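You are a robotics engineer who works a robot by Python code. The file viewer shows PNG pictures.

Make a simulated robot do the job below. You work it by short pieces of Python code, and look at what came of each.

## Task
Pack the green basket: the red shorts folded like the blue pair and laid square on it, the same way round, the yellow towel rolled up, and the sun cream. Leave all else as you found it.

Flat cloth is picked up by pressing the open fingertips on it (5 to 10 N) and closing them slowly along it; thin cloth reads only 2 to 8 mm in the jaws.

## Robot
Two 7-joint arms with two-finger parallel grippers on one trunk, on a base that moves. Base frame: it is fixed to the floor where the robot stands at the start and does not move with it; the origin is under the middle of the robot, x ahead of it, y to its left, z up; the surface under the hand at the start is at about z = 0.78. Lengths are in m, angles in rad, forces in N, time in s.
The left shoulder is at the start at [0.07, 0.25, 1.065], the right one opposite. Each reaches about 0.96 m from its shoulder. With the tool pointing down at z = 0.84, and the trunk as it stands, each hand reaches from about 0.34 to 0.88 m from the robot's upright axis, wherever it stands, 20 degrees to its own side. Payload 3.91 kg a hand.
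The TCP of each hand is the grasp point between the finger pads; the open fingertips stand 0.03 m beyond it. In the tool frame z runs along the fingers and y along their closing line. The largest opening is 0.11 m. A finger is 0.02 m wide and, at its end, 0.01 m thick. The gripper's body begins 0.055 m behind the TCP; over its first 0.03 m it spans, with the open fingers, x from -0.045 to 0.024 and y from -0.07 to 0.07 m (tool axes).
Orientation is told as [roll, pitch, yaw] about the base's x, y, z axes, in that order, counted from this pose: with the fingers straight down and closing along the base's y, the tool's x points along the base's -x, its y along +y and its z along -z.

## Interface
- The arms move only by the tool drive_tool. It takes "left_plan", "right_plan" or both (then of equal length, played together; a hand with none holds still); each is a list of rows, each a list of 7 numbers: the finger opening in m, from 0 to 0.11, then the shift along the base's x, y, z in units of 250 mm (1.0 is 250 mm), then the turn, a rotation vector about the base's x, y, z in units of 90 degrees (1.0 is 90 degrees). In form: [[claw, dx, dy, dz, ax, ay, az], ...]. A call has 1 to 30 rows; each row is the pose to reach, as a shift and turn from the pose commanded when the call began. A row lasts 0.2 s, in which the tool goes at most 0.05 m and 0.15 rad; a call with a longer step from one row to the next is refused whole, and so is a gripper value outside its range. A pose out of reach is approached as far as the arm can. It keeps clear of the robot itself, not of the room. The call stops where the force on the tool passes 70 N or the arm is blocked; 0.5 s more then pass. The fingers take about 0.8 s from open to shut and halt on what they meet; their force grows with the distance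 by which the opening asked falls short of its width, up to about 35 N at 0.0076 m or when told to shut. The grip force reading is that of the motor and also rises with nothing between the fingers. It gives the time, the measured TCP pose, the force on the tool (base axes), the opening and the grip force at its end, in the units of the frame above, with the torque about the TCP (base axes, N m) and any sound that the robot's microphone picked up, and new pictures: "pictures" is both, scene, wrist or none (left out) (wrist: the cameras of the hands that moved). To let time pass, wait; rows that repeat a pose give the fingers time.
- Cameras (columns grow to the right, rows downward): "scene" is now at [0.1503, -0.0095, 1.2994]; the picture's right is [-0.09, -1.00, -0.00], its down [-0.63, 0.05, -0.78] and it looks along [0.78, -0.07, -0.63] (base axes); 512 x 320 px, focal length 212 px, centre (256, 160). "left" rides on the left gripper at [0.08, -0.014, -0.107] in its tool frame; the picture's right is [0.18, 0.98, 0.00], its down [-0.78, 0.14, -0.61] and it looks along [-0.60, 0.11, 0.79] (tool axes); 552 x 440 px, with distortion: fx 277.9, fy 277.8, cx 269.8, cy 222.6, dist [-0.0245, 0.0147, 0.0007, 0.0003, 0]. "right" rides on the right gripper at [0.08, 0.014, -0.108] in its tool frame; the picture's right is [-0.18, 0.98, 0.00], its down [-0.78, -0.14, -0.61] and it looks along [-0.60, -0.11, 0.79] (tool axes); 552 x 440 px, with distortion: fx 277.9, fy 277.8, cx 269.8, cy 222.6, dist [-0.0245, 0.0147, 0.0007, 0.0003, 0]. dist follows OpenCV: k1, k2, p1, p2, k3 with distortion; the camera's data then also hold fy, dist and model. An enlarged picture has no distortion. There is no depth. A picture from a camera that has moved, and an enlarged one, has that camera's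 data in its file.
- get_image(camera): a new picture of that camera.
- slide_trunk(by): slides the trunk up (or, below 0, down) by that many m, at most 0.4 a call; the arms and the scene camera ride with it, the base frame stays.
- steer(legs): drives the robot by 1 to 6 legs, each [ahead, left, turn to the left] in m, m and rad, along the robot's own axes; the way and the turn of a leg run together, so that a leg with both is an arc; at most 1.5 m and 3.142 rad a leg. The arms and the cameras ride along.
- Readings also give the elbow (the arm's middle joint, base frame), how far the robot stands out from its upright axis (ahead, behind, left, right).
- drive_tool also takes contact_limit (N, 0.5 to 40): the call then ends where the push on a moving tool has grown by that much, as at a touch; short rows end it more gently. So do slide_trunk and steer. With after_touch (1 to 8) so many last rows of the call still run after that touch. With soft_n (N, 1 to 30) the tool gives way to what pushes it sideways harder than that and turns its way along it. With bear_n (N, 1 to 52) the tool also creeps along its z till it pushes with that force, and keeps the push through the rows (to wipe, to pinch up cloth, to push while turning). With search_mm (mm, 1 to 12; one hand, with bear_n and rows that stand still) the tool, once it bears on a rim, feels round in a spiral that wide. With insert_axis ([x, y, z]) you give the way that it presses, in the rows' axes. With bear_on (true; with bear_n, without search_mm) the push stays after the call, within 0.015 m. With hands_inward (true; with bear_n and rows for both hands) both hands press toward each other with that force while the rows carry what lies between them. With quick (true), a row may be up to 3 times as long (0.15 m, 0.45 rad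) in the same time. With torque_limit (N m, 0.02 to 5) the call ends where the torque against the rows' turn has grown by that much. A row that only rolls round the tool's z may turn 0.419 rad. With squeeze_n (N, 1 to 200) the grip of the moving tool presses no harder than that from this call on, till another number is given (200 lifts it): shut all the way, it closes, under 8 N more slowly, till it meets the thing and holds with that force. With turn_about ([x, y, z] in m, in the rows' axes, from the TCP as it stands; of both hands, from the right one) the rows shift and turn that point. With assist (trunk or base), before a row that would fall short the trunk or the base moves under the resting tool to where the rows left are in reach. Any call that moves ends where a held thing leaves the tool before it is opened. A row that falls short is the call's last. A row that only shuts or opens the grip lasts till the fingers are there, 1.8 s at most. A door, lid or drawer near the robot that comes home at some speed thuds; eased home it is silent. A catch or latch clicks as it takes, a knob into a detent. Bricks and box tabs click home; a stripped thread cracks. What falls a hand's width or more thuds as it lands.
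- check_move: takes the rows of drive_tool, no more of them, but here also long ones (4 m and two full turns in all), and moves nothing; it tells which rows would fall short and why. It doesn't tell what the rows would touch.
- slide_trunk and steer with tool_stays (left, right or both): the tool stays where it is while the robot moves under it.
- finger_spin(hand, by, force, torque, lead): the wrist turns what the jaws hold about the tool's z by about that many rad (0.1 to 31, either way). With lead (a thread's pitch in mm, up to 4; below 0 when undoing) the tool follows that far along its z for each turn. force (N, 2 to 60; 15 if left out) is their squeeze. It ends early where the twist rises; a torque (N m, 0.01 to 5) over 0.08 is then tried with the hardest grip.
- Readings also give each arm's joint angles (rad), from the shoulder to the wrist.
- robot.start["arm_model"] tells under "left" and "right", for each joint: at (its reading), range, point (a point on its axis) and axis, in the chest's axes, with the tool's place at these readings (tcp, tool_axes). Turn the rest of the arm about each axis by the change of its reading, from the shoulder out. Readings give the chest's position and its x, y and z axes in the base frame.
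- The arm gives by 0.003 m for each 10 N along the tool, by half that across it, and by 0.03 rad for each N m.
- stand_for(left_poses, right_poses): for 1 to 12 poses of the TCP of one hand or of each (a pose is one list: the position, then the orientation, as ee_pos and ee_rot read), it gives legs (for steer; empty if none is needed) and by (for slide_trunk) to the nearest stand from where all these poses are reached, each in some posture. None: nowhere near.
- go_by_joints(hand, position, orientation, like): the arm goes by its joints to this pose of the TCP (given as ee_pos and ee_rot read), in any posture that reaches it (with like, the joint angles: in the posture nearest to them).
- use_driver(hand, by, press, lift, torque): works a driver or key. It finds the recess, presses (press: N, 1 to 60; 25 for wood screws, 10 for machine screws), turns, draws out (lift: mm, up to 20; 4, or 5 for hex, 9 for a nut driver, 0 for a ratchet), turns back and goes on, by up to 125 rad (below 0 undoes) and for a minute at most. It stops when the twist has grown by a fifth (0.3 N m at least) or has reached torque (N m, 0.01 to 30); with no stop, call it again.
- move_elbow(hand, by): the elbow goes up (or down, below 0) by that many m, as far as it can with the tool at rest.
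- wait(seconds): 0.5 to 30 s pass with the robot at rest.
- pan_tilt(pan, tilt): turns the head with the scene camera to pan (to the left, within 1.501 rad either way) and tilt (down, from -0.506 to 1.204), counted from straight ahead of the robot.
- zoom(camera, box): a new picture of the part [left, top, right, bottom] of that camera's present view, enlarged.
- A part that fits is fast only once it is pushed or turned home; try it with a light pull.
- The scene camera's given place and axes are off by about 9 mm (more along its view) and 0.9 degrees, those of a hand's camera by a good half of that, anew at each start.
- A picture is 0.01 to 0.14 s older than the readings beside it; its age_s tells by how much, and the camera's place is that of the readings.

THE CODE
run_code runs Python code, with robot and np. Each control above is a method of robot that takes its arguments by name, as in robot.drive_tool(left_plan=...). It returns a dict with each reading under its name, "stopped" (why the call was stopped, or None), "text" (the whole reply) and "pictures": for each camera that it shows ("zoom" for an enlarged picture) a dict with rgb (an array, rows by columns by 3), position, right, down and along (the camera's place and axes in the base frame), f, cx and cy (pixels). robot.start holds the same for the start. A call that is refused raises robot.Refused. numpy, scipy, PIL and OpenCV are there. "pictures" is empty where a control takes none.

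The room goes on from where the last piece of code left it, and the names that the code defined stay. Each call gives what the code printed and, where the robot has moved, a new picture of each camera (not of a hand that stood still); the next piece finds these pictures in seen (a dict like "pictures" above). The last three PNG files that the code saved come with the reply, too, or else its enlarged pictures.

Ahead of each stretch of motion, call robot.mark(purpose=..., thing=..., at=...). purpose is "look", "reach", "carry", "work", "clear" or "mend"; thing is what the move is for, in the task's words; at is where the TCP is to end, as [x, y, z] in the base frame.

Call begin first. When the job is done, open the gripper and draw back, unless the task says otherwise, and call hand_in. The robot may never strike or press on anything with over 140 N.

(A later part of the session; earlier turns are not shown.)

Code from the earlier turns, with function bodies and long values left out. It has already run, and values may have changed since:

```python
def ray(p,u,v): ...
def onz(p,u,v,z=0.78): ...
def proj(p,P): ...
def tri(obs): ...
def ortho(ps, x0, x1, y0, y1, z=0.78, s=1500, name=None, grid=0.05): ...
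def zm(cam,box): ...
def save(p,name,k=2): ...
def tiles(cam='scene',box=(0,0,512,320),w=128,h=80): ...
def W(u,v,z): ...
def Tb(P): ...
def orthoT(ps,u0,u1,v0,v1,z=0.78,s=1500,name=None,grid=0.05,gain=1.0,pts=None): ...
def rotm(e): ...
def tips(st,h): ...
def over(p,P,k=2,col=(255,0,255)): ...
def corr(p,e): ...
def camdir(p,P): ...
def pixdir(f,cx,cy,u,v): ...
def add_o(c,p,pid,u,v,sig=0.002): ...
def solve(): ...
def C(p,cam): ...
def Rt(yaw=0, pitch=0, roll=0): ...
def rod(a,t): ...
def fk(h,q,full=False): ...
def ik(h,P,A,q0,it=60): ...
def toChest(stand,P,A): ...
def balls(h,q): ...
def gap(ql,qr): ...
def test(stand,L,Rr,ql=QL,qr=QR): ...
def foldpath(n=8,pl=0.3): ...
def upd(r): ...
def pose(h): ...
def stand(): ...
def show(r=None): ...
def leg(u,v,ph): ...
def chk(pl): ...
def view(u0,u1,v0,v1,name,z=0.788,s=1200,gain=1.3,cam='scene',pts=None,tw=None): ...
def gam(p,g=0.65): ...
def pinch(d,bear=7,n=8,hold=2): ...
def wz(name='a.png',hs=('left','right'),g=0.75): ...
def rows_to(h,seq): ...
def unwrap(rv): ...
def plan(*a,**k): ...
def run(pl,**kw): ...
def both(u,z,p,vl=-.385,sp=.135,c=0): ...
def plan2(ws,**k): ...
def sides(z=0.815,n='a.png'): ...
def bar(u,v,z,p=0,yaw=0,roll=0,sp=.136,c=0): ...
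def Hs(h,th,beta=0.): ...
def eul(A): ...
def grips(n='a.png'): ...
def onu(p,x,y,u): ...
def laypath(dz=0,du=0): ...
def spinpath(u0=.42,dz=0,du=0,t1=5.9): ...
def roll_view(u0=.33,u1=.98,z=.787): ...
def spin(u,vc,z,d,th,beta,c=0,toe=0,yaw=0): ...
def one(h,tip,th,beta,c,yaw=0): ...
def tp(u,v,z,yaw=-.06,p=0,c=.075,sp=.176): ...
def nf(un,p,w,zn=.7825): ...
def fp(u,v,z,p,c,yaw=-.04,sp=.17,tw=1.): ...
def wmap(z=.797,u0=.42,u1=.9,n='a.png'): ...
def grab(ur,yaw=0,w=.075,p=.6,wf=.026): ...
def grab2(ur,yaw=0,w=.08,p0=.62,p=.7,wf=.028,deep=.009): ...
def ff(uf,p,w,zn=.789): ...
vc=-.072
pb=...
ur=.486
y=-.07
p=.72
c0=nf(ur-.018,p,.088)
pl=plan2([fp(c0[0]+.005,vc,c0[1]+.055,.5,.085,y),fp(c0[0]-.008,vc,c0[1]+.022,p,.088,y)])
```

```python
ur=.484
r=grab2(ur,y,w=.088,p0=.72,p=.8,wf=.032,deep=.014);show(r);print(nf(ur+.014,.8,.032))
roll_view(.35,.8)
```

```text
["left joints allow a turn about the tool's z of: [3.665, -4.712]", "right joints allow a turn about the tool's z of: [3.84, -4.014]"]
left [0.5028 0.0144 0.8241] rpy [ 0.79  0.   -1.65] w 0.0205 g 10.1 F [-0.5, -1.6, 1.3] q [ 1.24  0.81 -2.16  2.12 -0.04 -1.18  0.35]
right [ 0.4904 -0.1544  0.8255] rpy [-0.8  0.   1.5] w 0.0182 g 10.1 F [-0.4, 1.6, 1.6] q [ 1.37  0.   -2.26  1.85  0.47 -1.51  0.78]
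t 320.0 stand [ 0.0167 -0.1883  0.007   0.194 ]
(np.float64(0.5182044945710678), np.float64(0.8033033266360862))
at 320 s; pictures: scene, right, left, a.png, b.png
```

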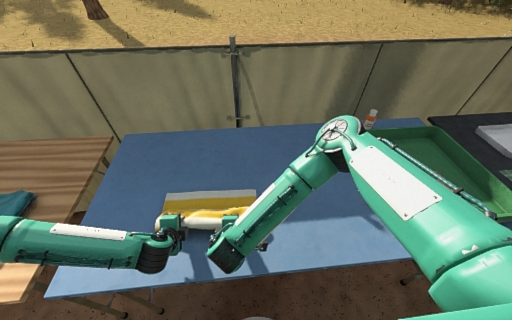

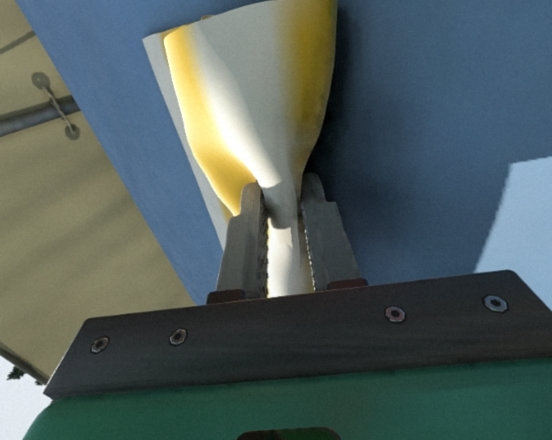

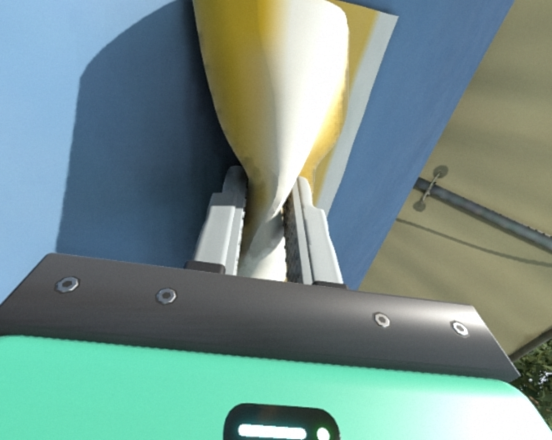

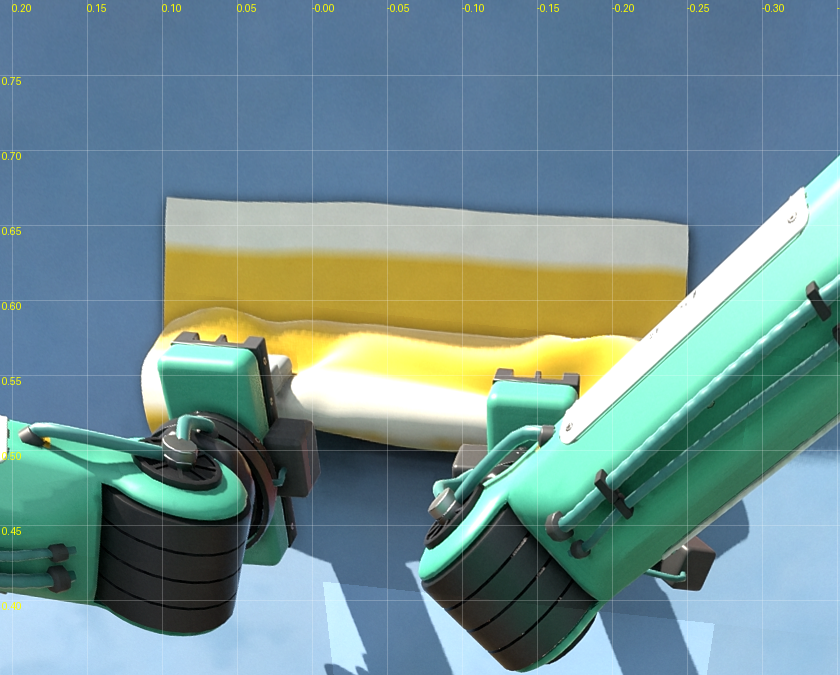

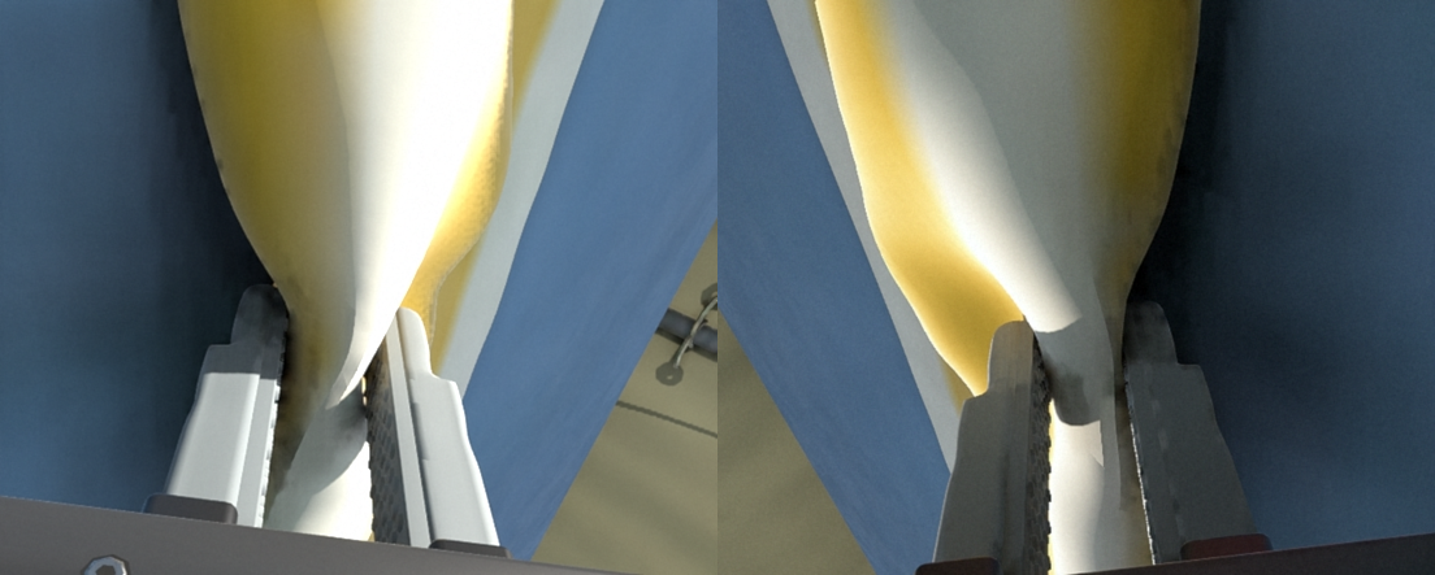

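```python
pl=plan2([fp(.522,vc,.83,.55,0,-.07),fp(.537,vc,.858,.05,0,-.06),fp(.536,vc,.851,-.4,0,-.06),fp(.541,vc,.833,-.62,0,-.06),fp(.556,vc-.001,.816,-.8,0,-.06)],step=.018)
if chk(pl):
    robot.mark(purpose='work',thing='yellow towel',at=W(*fp(.556,vc,.816,-.8,0)[0][0]).tolist())
    r=run(pl);show(r)
    roll_view(.4,.8)
```

```text
14 rows: every row is in reach
["left joints allow a turn about the tool's z of: [1.92, -4.189]", "right joints allow a turn about the tool's z of: [4.014, -2.269]"]
left [0.5837 0.0099 0.8367] rpy [-0.8   0.   -1.63] w 0.017 g 10.0 F [-0.3, -0.4, 0.7] q [ 1.36  0.35 -2.05  1.01  2.12 -1.69 -1.06]
right [ 0.5733 -0.1594  0.8375] rpy [ 0.81 -0.    1.51] w 0.0145 g 10.5 F [-0.8, 1.4, 4.5] q [ 1.21 -0.03 -1.76  0.73  2.06 -1.73 -0.76]
t 323.1 stand [ 0.0167 -0.1883  0.007   0.1939]
at 323 s; pictures: scene, right, left, a.png, b.png
```

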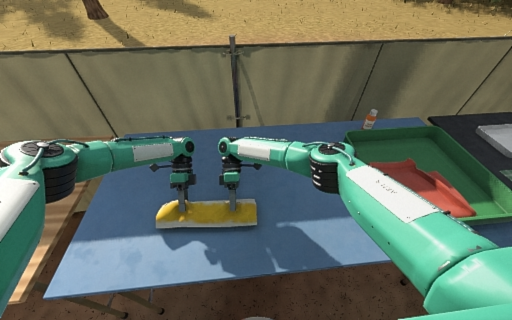

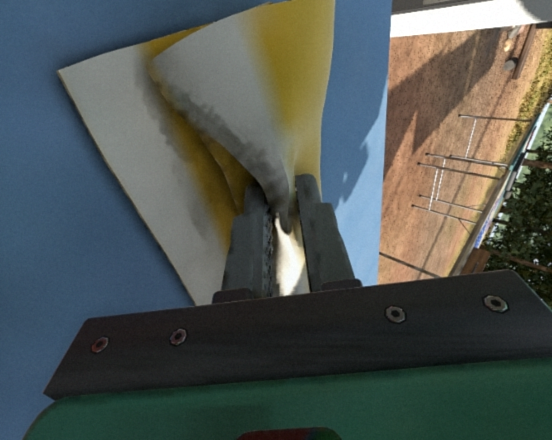

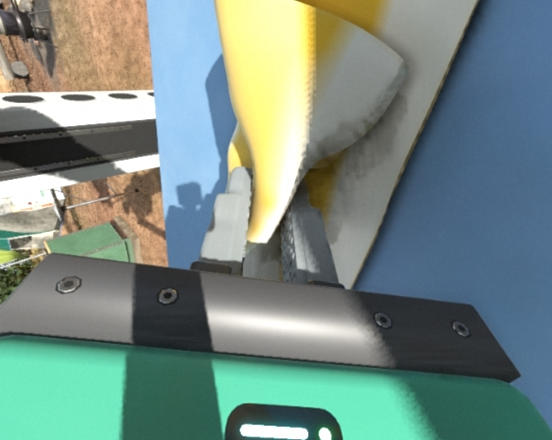

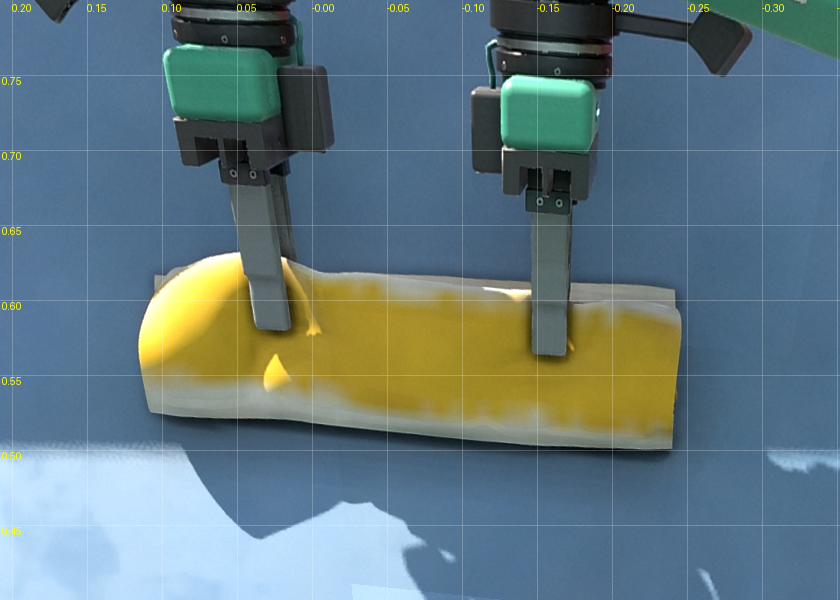

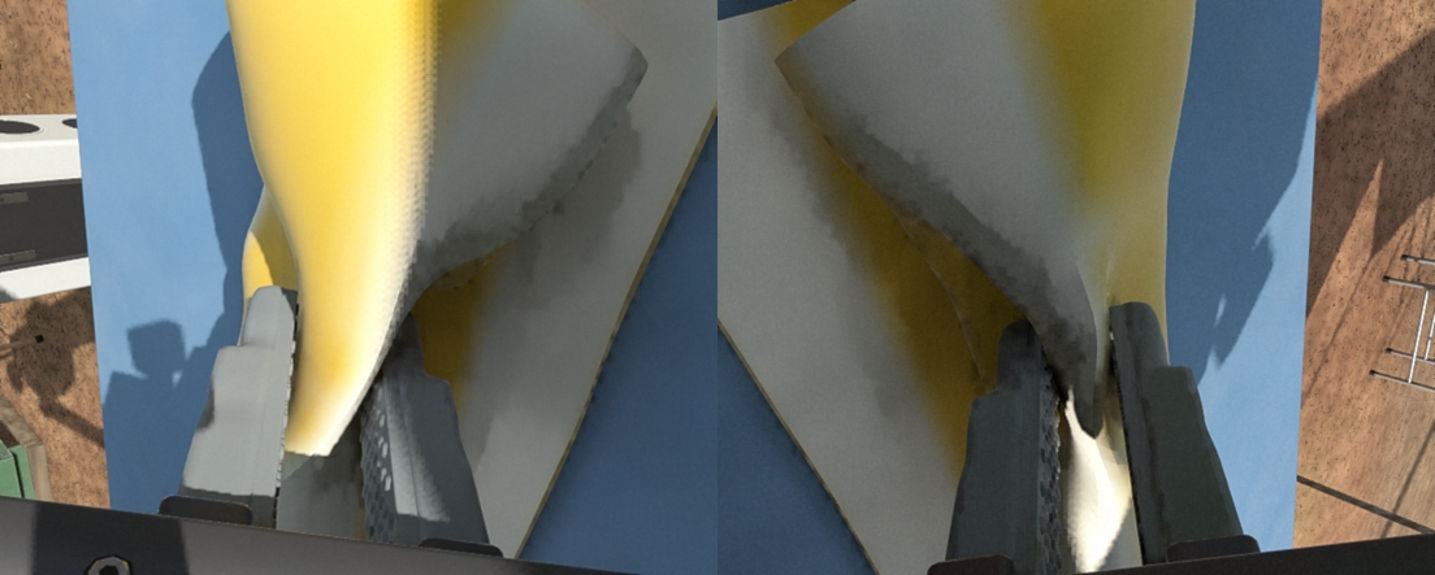

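```python
vc=-.072;y=-.06
pb=plan2([fp(.561,vc,.82,-.79,.036,y),fp(.587,vc,.827,-.68,.044,y),fp(.603,vc,.868,-.38,.065,y),fp(.572,vc,.886,0,.105,y)],step=.02)
for k in pb: pb[k]=[[.031,0,0,0,0,0,0]]+[[max(x[0],.033)]+x[1:] for x in pb[k]]
if chk(pb):
    robot.mark(purpose='clear',thing='yellow towel',at=W(*fp(.572,vc,.886,0,.07,y)[0][0]).tolist())
    r=run(pb);show(r)
    roll_view(.4,.8)
    wmap(z=.787,u0=.44,u1=.72,n='c.png')
```

```text
10 rows: every row is in reach
["left joints allow a turn about the tool's z of: [2.443, -3.491]", "right joints allow a turn about the tool's z of: [3.142, -2.793]"]
left [0.5768 0.0135 0.9154] rpy [ 0.   -0.   -1.63] w 0.105 g 0.1 F [-0.3, 0.0, 0.4] q [ 1.68  0.68 -2.12  1.8   1.53 -1.08 -0.51]
right [ 0.5666 -0.1575  0.9145] rpy [-0.01  0.    1.51] w 0.1055 g 0.1 F [0.1, 0.4, -0.3] q [ 1.53  0.19 -1.92  1.58  1.52 -1.21 -0.09]
t 330.9 stand [ 0.0167 -0.1883  0.007   0.1936]
at 331 s; pictures: scene, right, left, a.png, b.png, c.png
```

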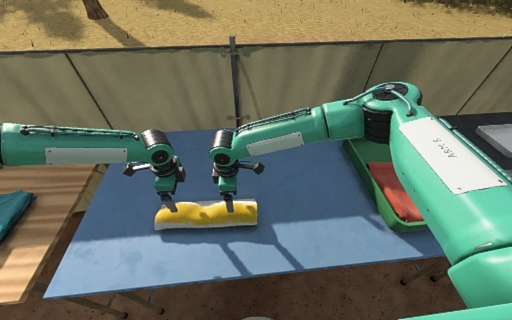

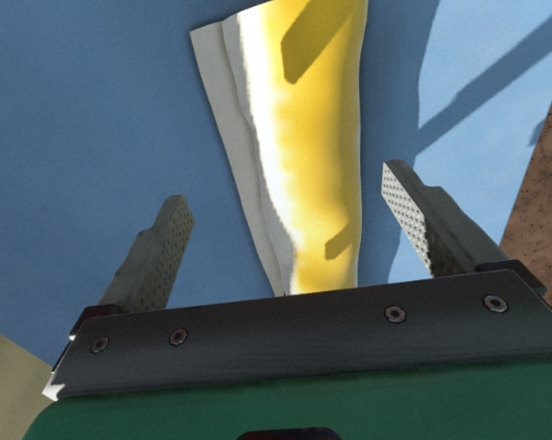

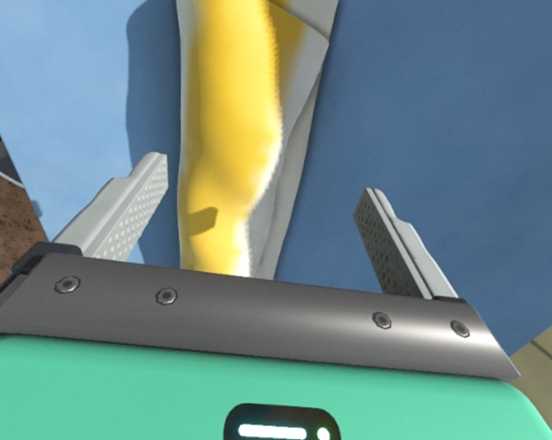

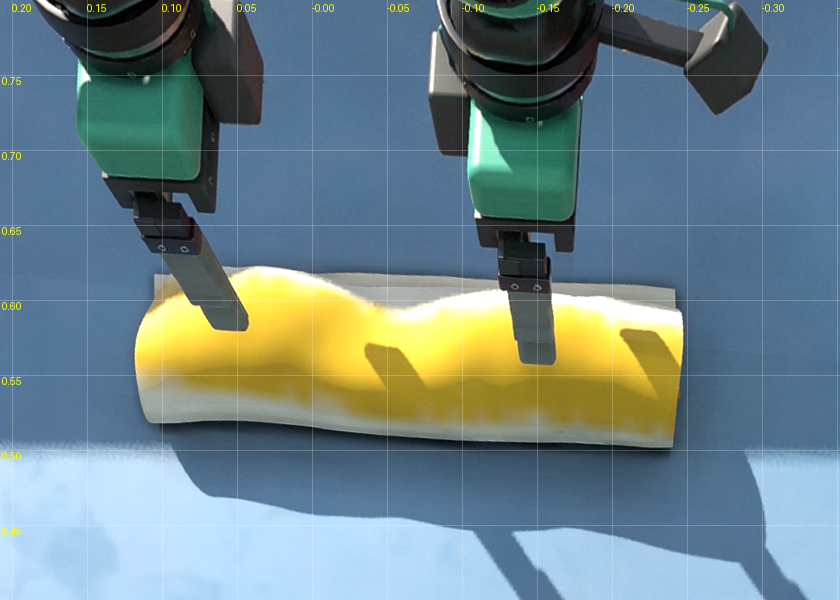

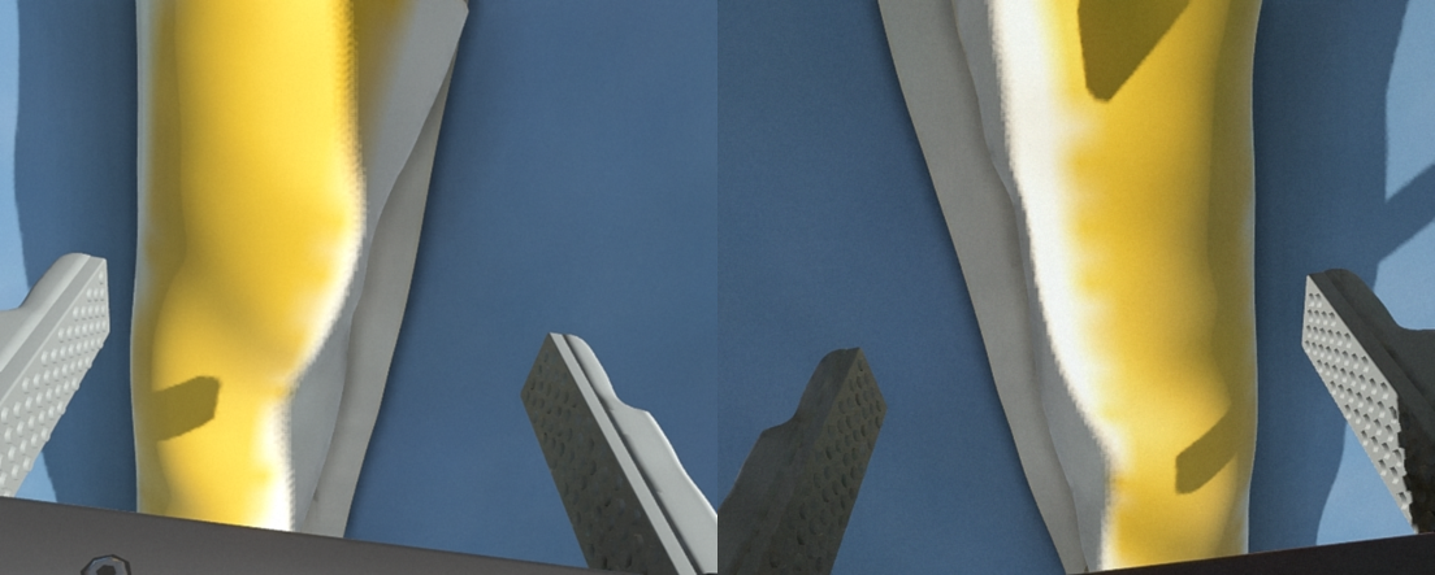

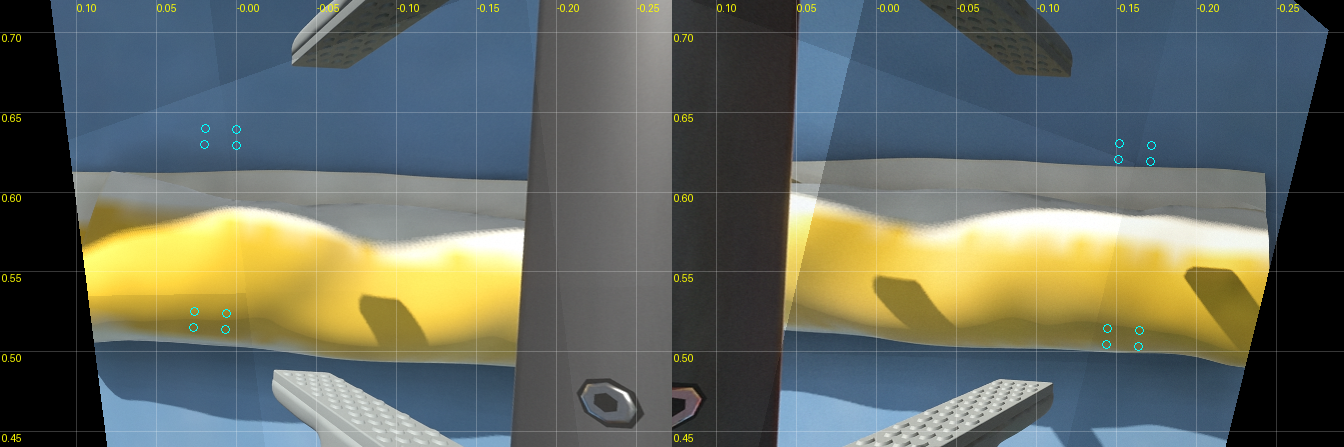

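```python
ur=.505;y=-.06;vc=-.07;p=.66;c0=nf(ur-.018,p,.092)
pl=plan2([fp(c0[0]+.005,vc,c0[1]+.058,.42,.095,y),fp(c0[0]-.008,vc,c0[1]+.024,p,.092,y)])
ps=[fp(.805,-.895,.815,-.35,0,0),fp(.835,-.895,.9,-.1,0,0),fp(.78,-.895,.84,-.2,0,0)]
def pose6(w): 
    return W(*w[0]).tolist()+eul(w[1]).tolist() if hasattr(eul(w[1]),'tolist') else W(*w[0]).tolist()+list(eul(w[1]))
print(robot.stand_for(left_poses=[pose6(a[0]) for a in ps],right_poses=[pose6(a[1]) for a in ps])['text'])
if chk(pl):
    robot.mark(purpose='reach',thing='yellow towel',at=W(*fp(ur+.028,vc,.8,.76,0,y)[0][0]).tolist())
    r=run(pl)
    r=grab2(ur,y,w=.092,p0=p,p=.76,wf=.034,deep=.014);show(r);print(nf(ur+.014,.76,.034))
    roll_view(.4,.8)
```

```text
legs: [[0.3, -0.6, 0.0], [0.0, 0.0, -0.262]]
by: 0.0
7 rows: every row is in reach
["left joints allow a turn about the tool's z of: [3.665, -4.712]", "right joints allow a turn about the tool's z of: [3.84, -4.014]"]
left [0.5255 0.0156 0.8256] rpy [ 0.76 -0.   -1.63] w 0.0235 g 9.4 F [-0.6, -0.7, 1.1] q [ 1.3   0.78 -2.18  2.08  0.05 -1.12  0.36]
right [ 0.5154 -0.1534  0.8258] rpy [-0.76 -0.    1.51] w 0.0205 g 9.9 F [0.3, 0.7, 1.8] q [ 1.4   0.02 -2.25  1.8   0.51 -1.41  0.73]
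t 340.2 stand [ 0.0167 -0.1883  0.007   0.1941]
(np.float64(0.5407450803222271), np.float64(0.8031676433533165))
at 340 s; pictures: scene, right, left, a.png, b.png
```

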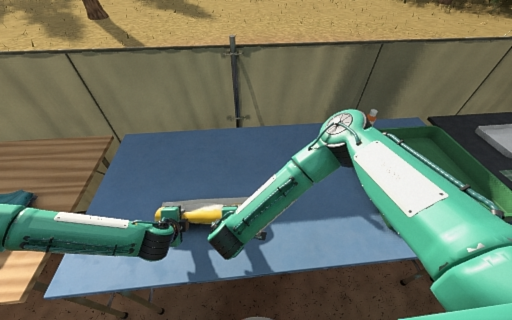

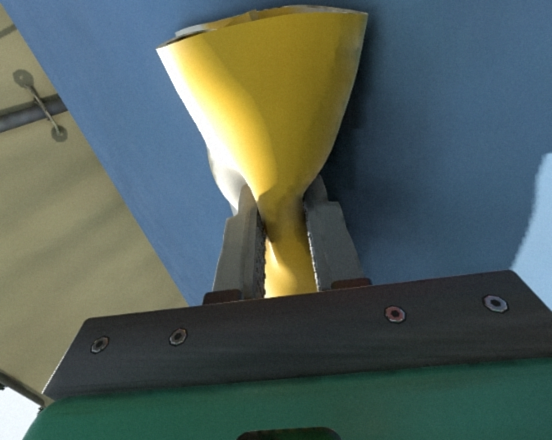

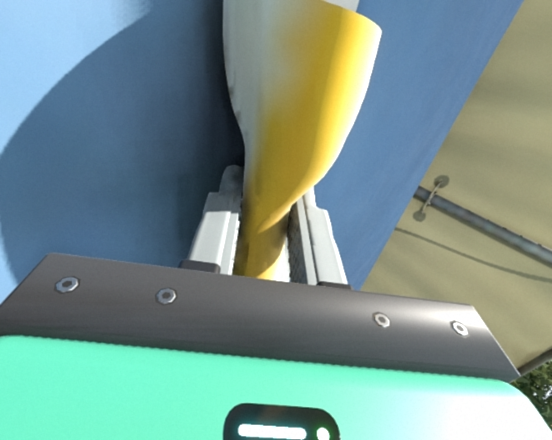

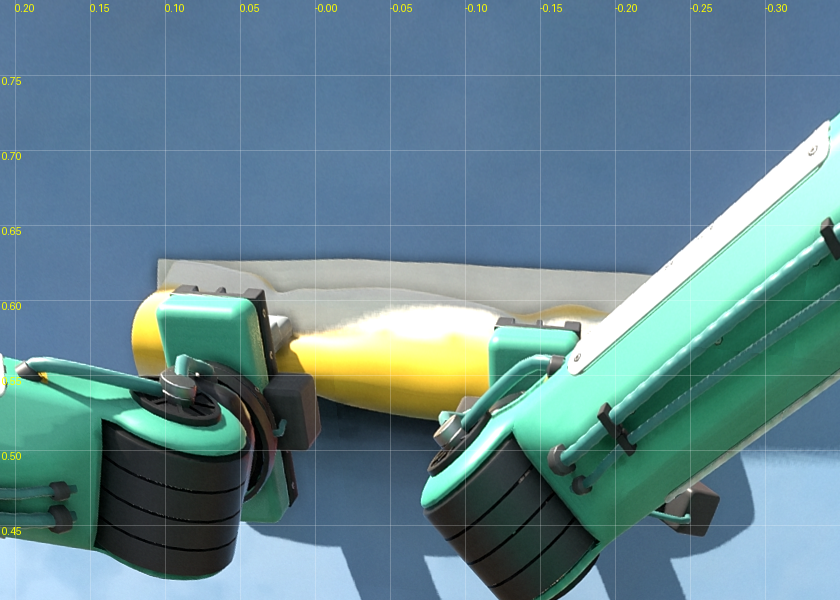

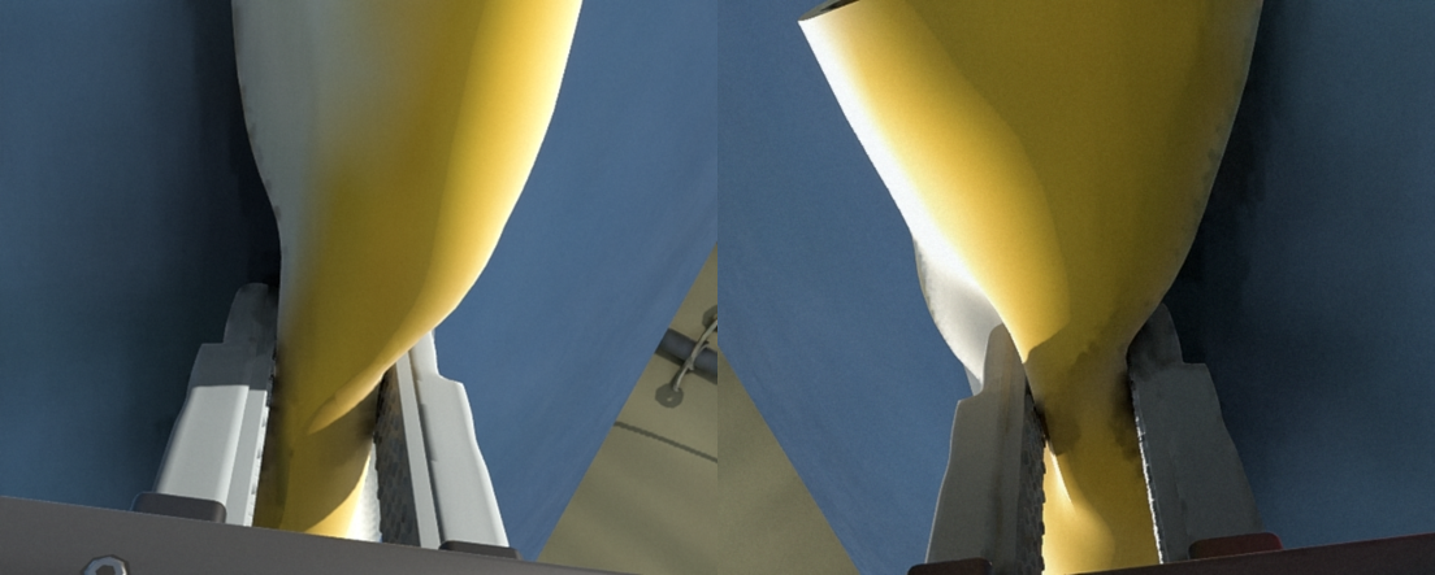

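```python
st=stand()
for u0 in(.10,.13):
    d=st[0]-u0
    print(u0);chk(plan2([fp(.57,-.1,.9,.1,0,-.04),fp(.70,st[1],1.0,0,0,0),fp(.835+d,st[1],1.0,0,0,0),fp(.835+d,st[1],.9,-.1,0,0),fp(.78+d,st[1],.84,-.25,0,0),fp(.80+d,st[1],.815,-.35,0,0),fp(.82+d,st[1],.92,-.2,0,0)]))
pl=plan2([fp(.546,vc,.83,.52,0,-.06),fp(.575,vc-.005,.87,.15,0,-.05),fp(.61,-.11,.94,0,0,-.02),fp(.64,st[1],1.0,0,0,st[2])],step=.025)
if chk(pl):
    robot.mark(purpose='carry',thing='yellow towel',at=W(.8,-.81,.845).tolist())
    r=run(pl);show(r)
    save(zm('scene',[156,80,356,205]),'a.png',2)
    save(np.hstack([robot.get_image(camera=h)['pictures'][h]['rgb'] for h in('left','right')]),'b.png',1.3)
```

```text
0.1
22 rows: every row is in reach
0.13
22 rows: every row is in reach
14 rows: every row is in reach
["left joints allow a turn about the tool's z of: [2.443, -3.665]", "right joints allow a turn about the tool's z of: [3.491, -2.443]"]
left [ 0.6399 -0.1036  1.0297] rpy [ 0.    0.   -1.57] w 0.0227 g 9.8 F [-1.0, -0.2, -0.1] q [ 1.76  0.42 -1.93  1.58  1.74 -1.29 -0.47]
right [ 0.6414 -0.2746  1.0296] rpy [ 0.   -0.    1.58] w 0.0185 g 9.4 F [-0.2, 0.8, -1.4] q [ 1.71  0.43 -1.87  1.57  1.7  -1.33 -0.47]
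t 343.6 stand [ 0.0167 -0.1883  0.007   0.1934]
at 345 s; pictures: scene, right, left, a.png, b.png
```

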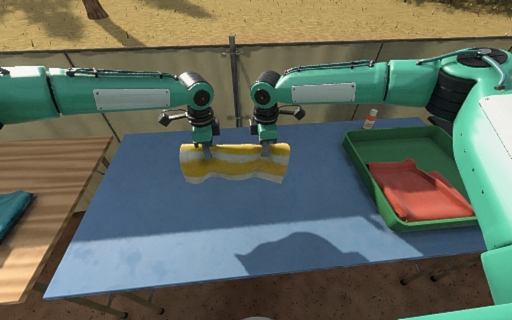

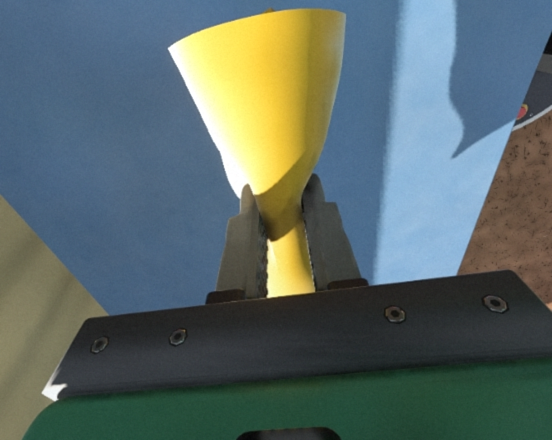

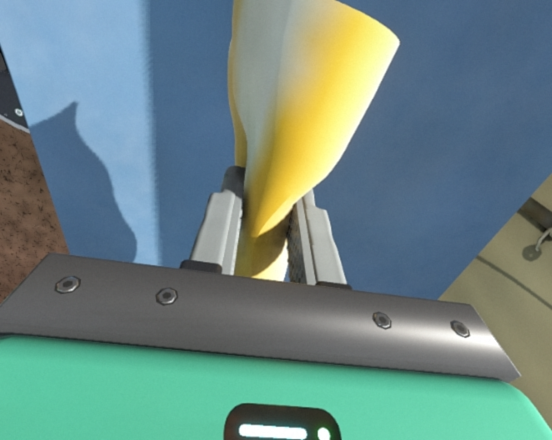

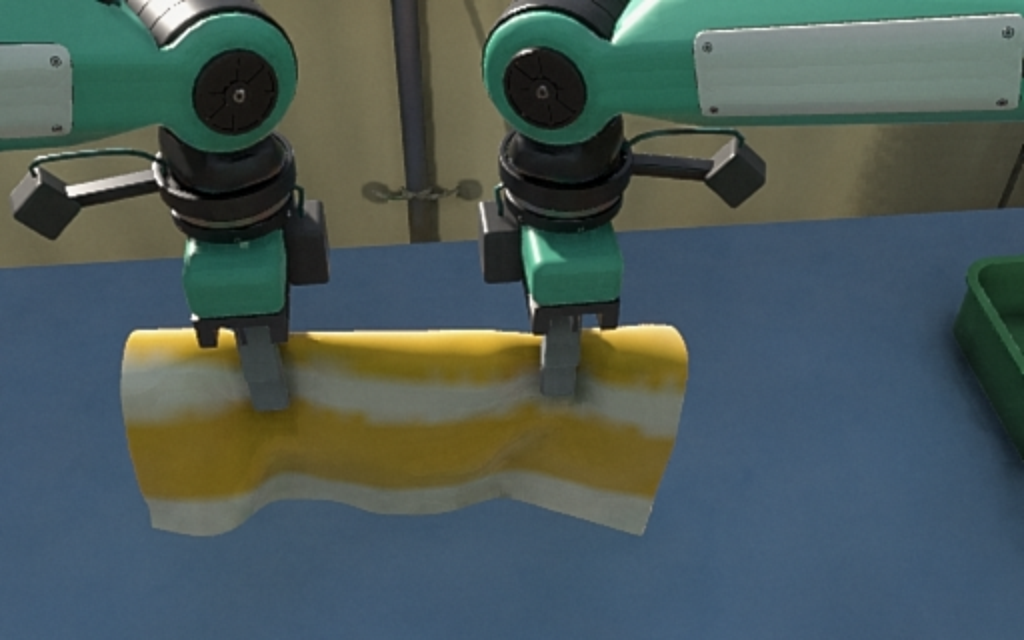

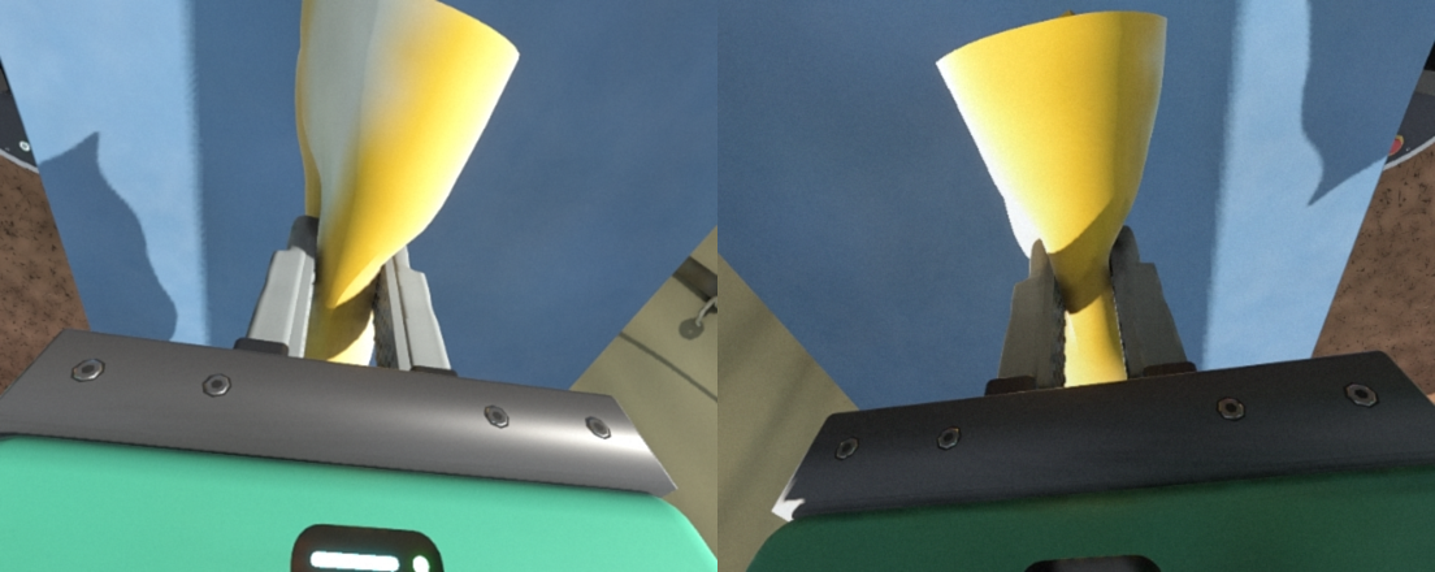

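```python
robot.mark(purpose='carry',thing='yellow towel',at=W(.8,-.81,.845).tolist())
r=upd(robot.steer(legs=[leg(.11,-.9,0.007)]));show(r)
view(.38,1.05,-1.25,-.6,'a.png',z=.858,s=1300)
view(.38,1.05,-1.25,-.6,'b.png',z=.783,s=1300)
save(np.hstack([robot.get_image(camera=h)['pictures'][h]['rgb'] for h in('left','right')]),'c.png',1.3)
```

```text
left [ 0.727  -0.8218  1.0294] rpy [ 0.    0.   -1.58] w 0.0225 g 10.0 F [-0.4, 0.0, 0.0] q [ 1.76  0.42 -1.93  1.58  1.74 -1.29 -0.47]
right [ 0.727  -0.9918  1.0295] rpy [-0.   -0.    1.57] w 0.0185 g 10.3 F [-0.4, 0.9, -1.4] q [ 1.71  0.43 -1.87  1.57  1.7  -1.33 -0.47]
t 349.6 stand [ 0.1066 -0.902  -0.006   0.1931]
at 351 s; pictures: scene, right, left, a.png, b.png, c.png
```

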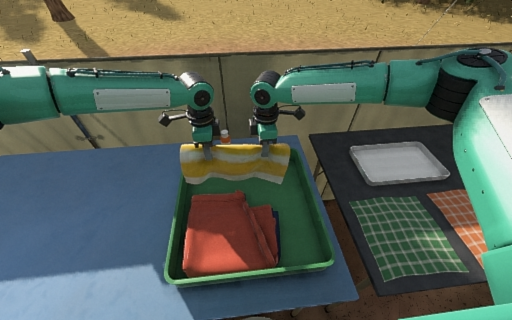

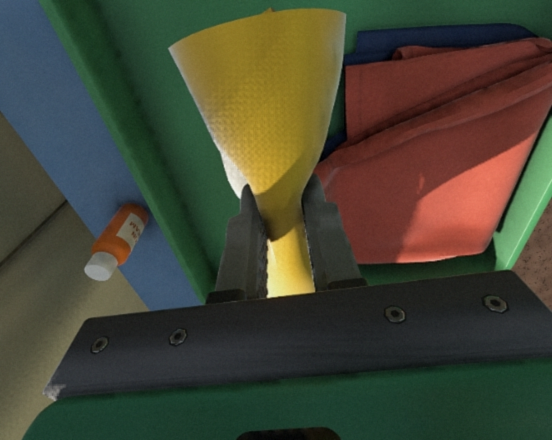

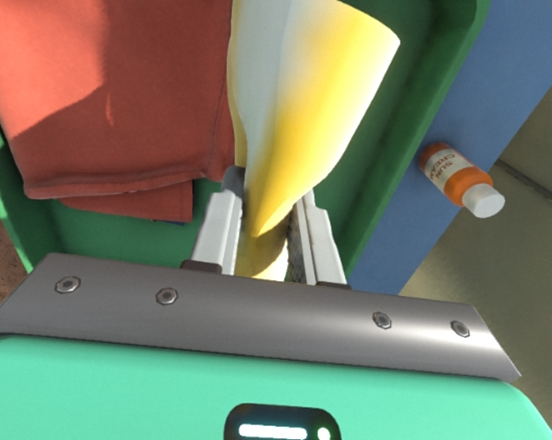

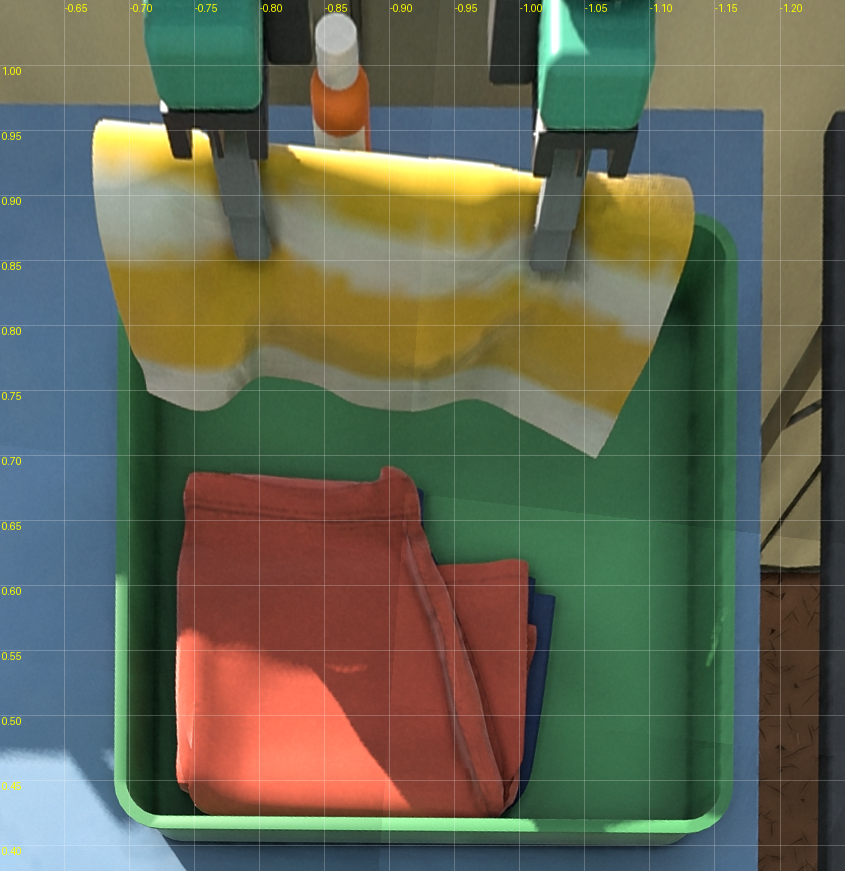

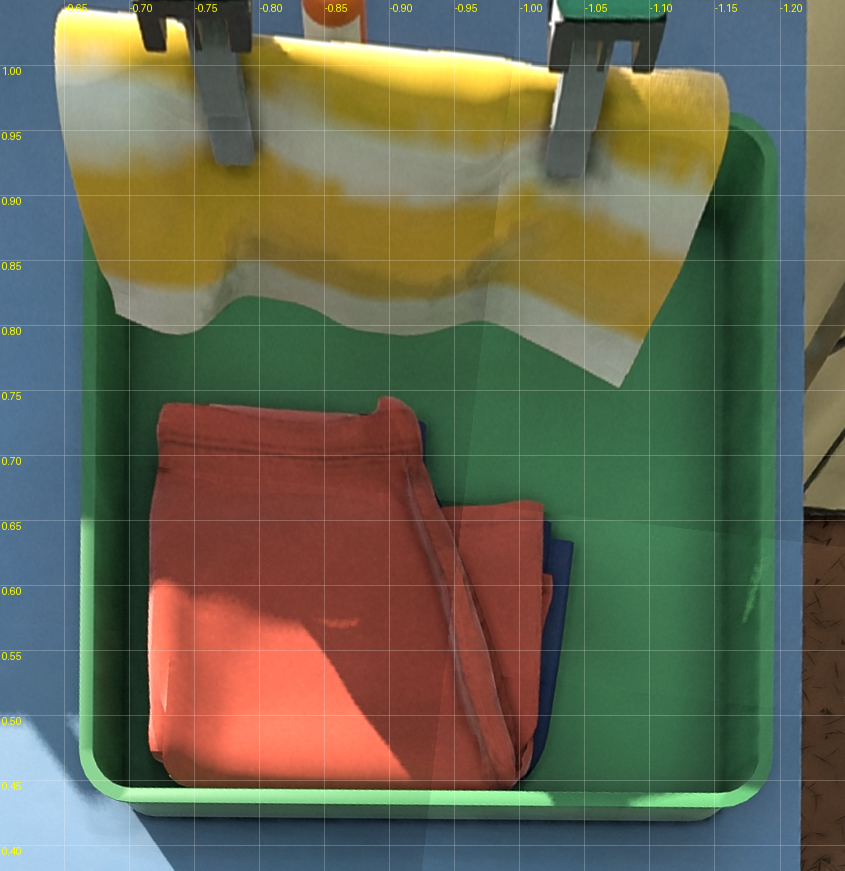

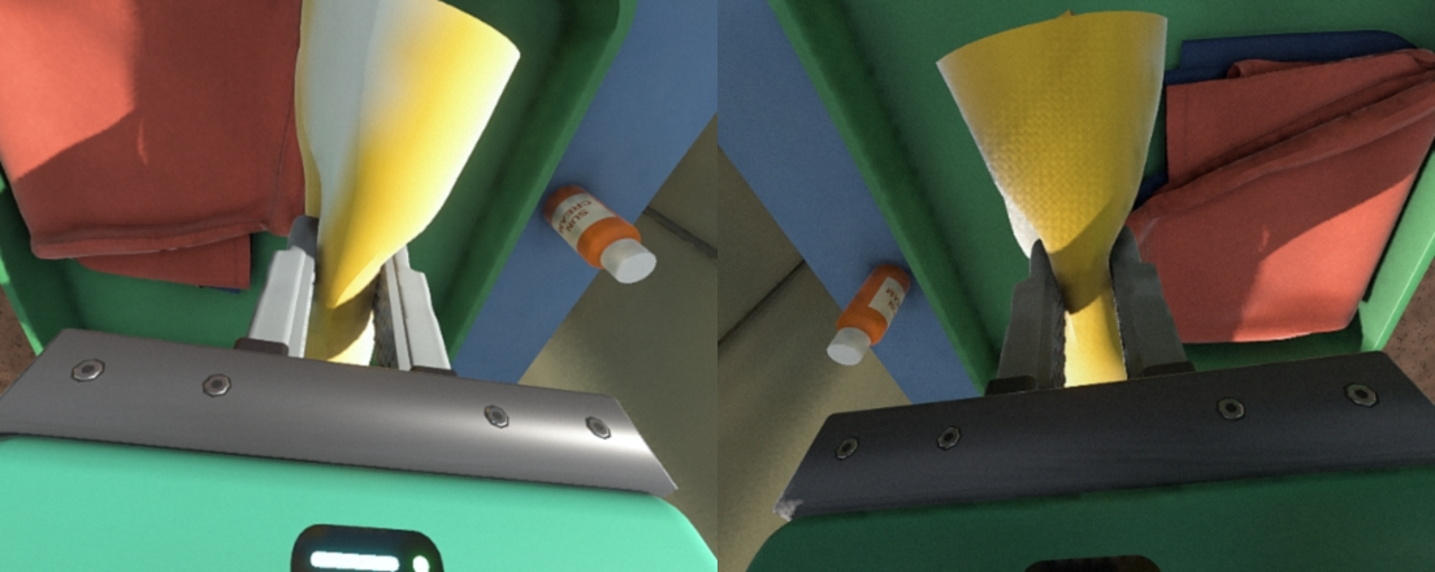

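```python
vb=-.906;y=-.005
pl=plan2([fp(.80,vb,.962,0,0,y),fp(.83,vb,.918,0,0,y),fp(.828,vb,.893,0,0,y),fp(.80,vb,.872,-.1,0,y),fp(.772,vb,.852,-.2,0,y),fp(.768,vb,.842,-.25,0,y)],step=.02)
if chk(pl):
    robot.mark(purpose='carry',thing='yellow towel',at=W(.8,-.82,.845).tolist())
    r=run(pl);show(r)
    view(.6,1.05,-1.2,-.65,'a.png',z=.79,s=1600,tw=(88,55))
    save(np.hstack([robot.get_image(camera=h)['pictures'][h]['rgb'] for h in('left','right')]),'c.png',1.3)
```

```text
14 rows: every row is in reach
["left joints allow a turn about the tool's z of: [2.094, -4.014]", "right joints allow a turn about the tool's z of: [3.84, -2.094]"]
left [ 0.7763 -0.8213  0.8716] rpy [-0.25  0.   -1.57] w 0.0222 g 9.4 F [-0.4, -0.3, -0.5] q [ 1.44  0.22 -1.92  1.02  1.83 -1.35 -0.82]
right [ 0.7748 -0.9919  0.8704] rpy [ 0.25 -0.    1.56] w 0.018 g 10.1 F [-0.3, 0.8, -1.0] q [ 1.41  0.22 -1.86  1.01  1.78 -1.38 -0.81]
t 354.4 stand [ 0.1067 -0.9018 -0.006   0.1935]
at 354 s; pictures: scene, right, left, a.png, c.png
```

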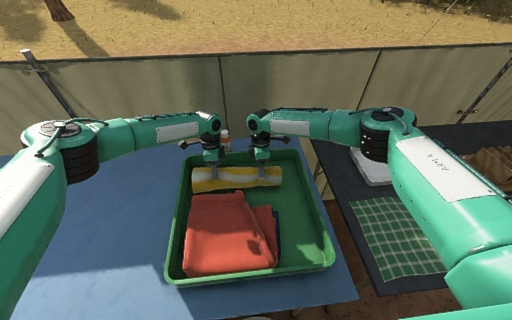

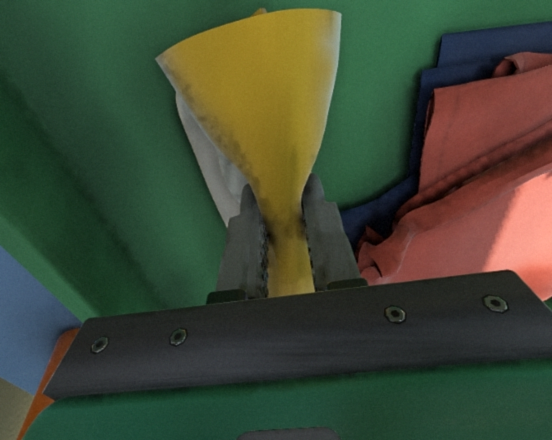

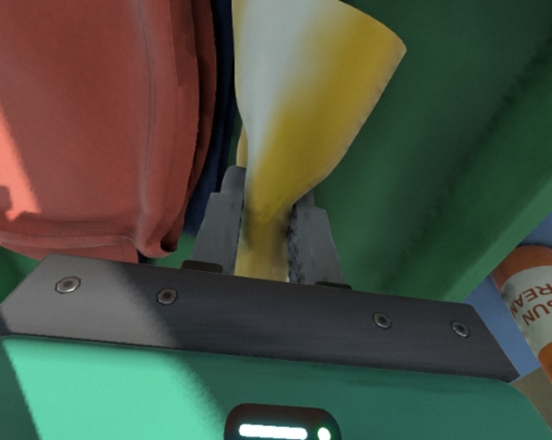

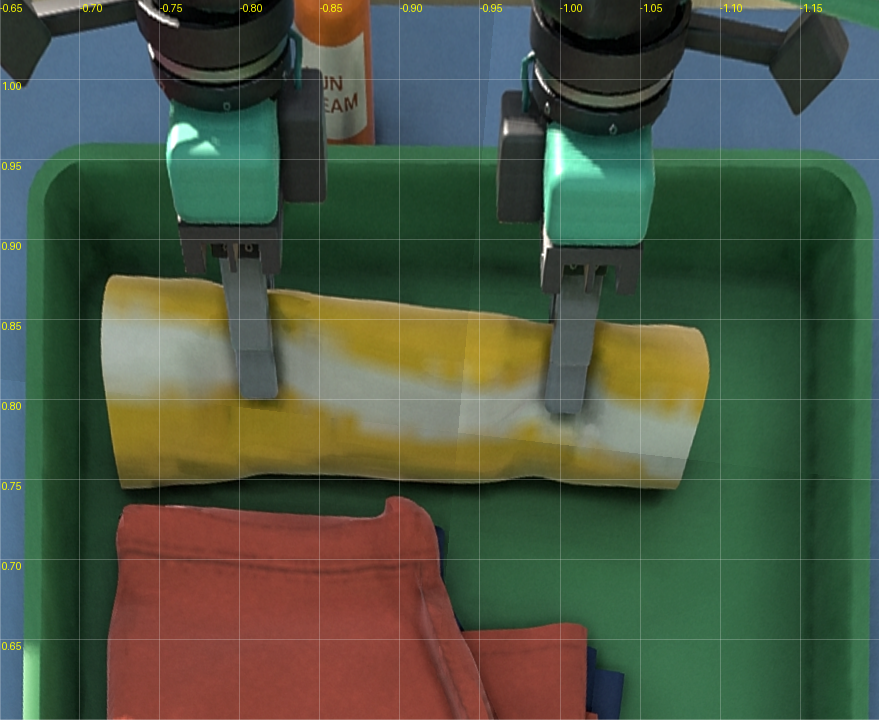

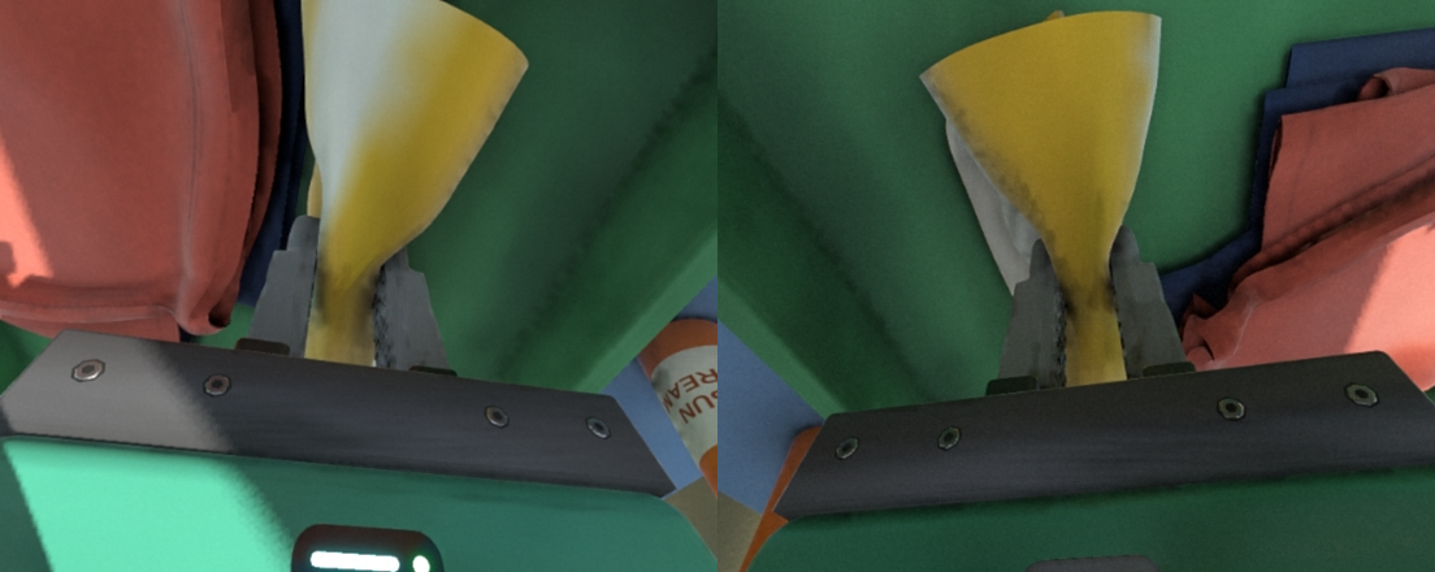

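```python
pl=plan2([fp(.782,vb,.831,-.32,0,y),fp(.795,vb,.818,-.36,0,y)],step=.012)
if chk(pl):
    r=run(pl,contact_limit=12);show(r)
    view(.6,1.05,-1.2,-.65,'a.png',z=.79,s=1600,tw=(88,55))
    save(np.hstack([robot.get_image(camera=h)['pictures'][h]['rgb'] for h in('left','right')]),'c.png',1.3)
```

```text
5 rows: every row is in reach
["left joints allow a turn about the tool's z of: [1.92, -4.189]", "right joints allow a turn about the tool's z of: [4.189, -1.92]"]
left [ 0.8057 -0.8213  0.8457] rpy [-0.36 -0.   -1.58] w 0.022 g 9.6 F [0.0, -0.5, 0.4] q [ 1.34  0.05 -1.88  0.58  1.89 -1.51 -1.07]
right [ 0.8056 -0.9905  0.8484] rpy [0.36 0.   1.57] w 0.018 g 9.6 F [-0.1, -0.6, 3.6] q [ 1.32  0.04 -1.83  0.56  1.84 -1.53 -1.07]
t 357.1 stand [ 0.1067 -0.9018 -0.006   0.1936]
at 357 s; pictures: scene, right, left, a.png, c.png
```

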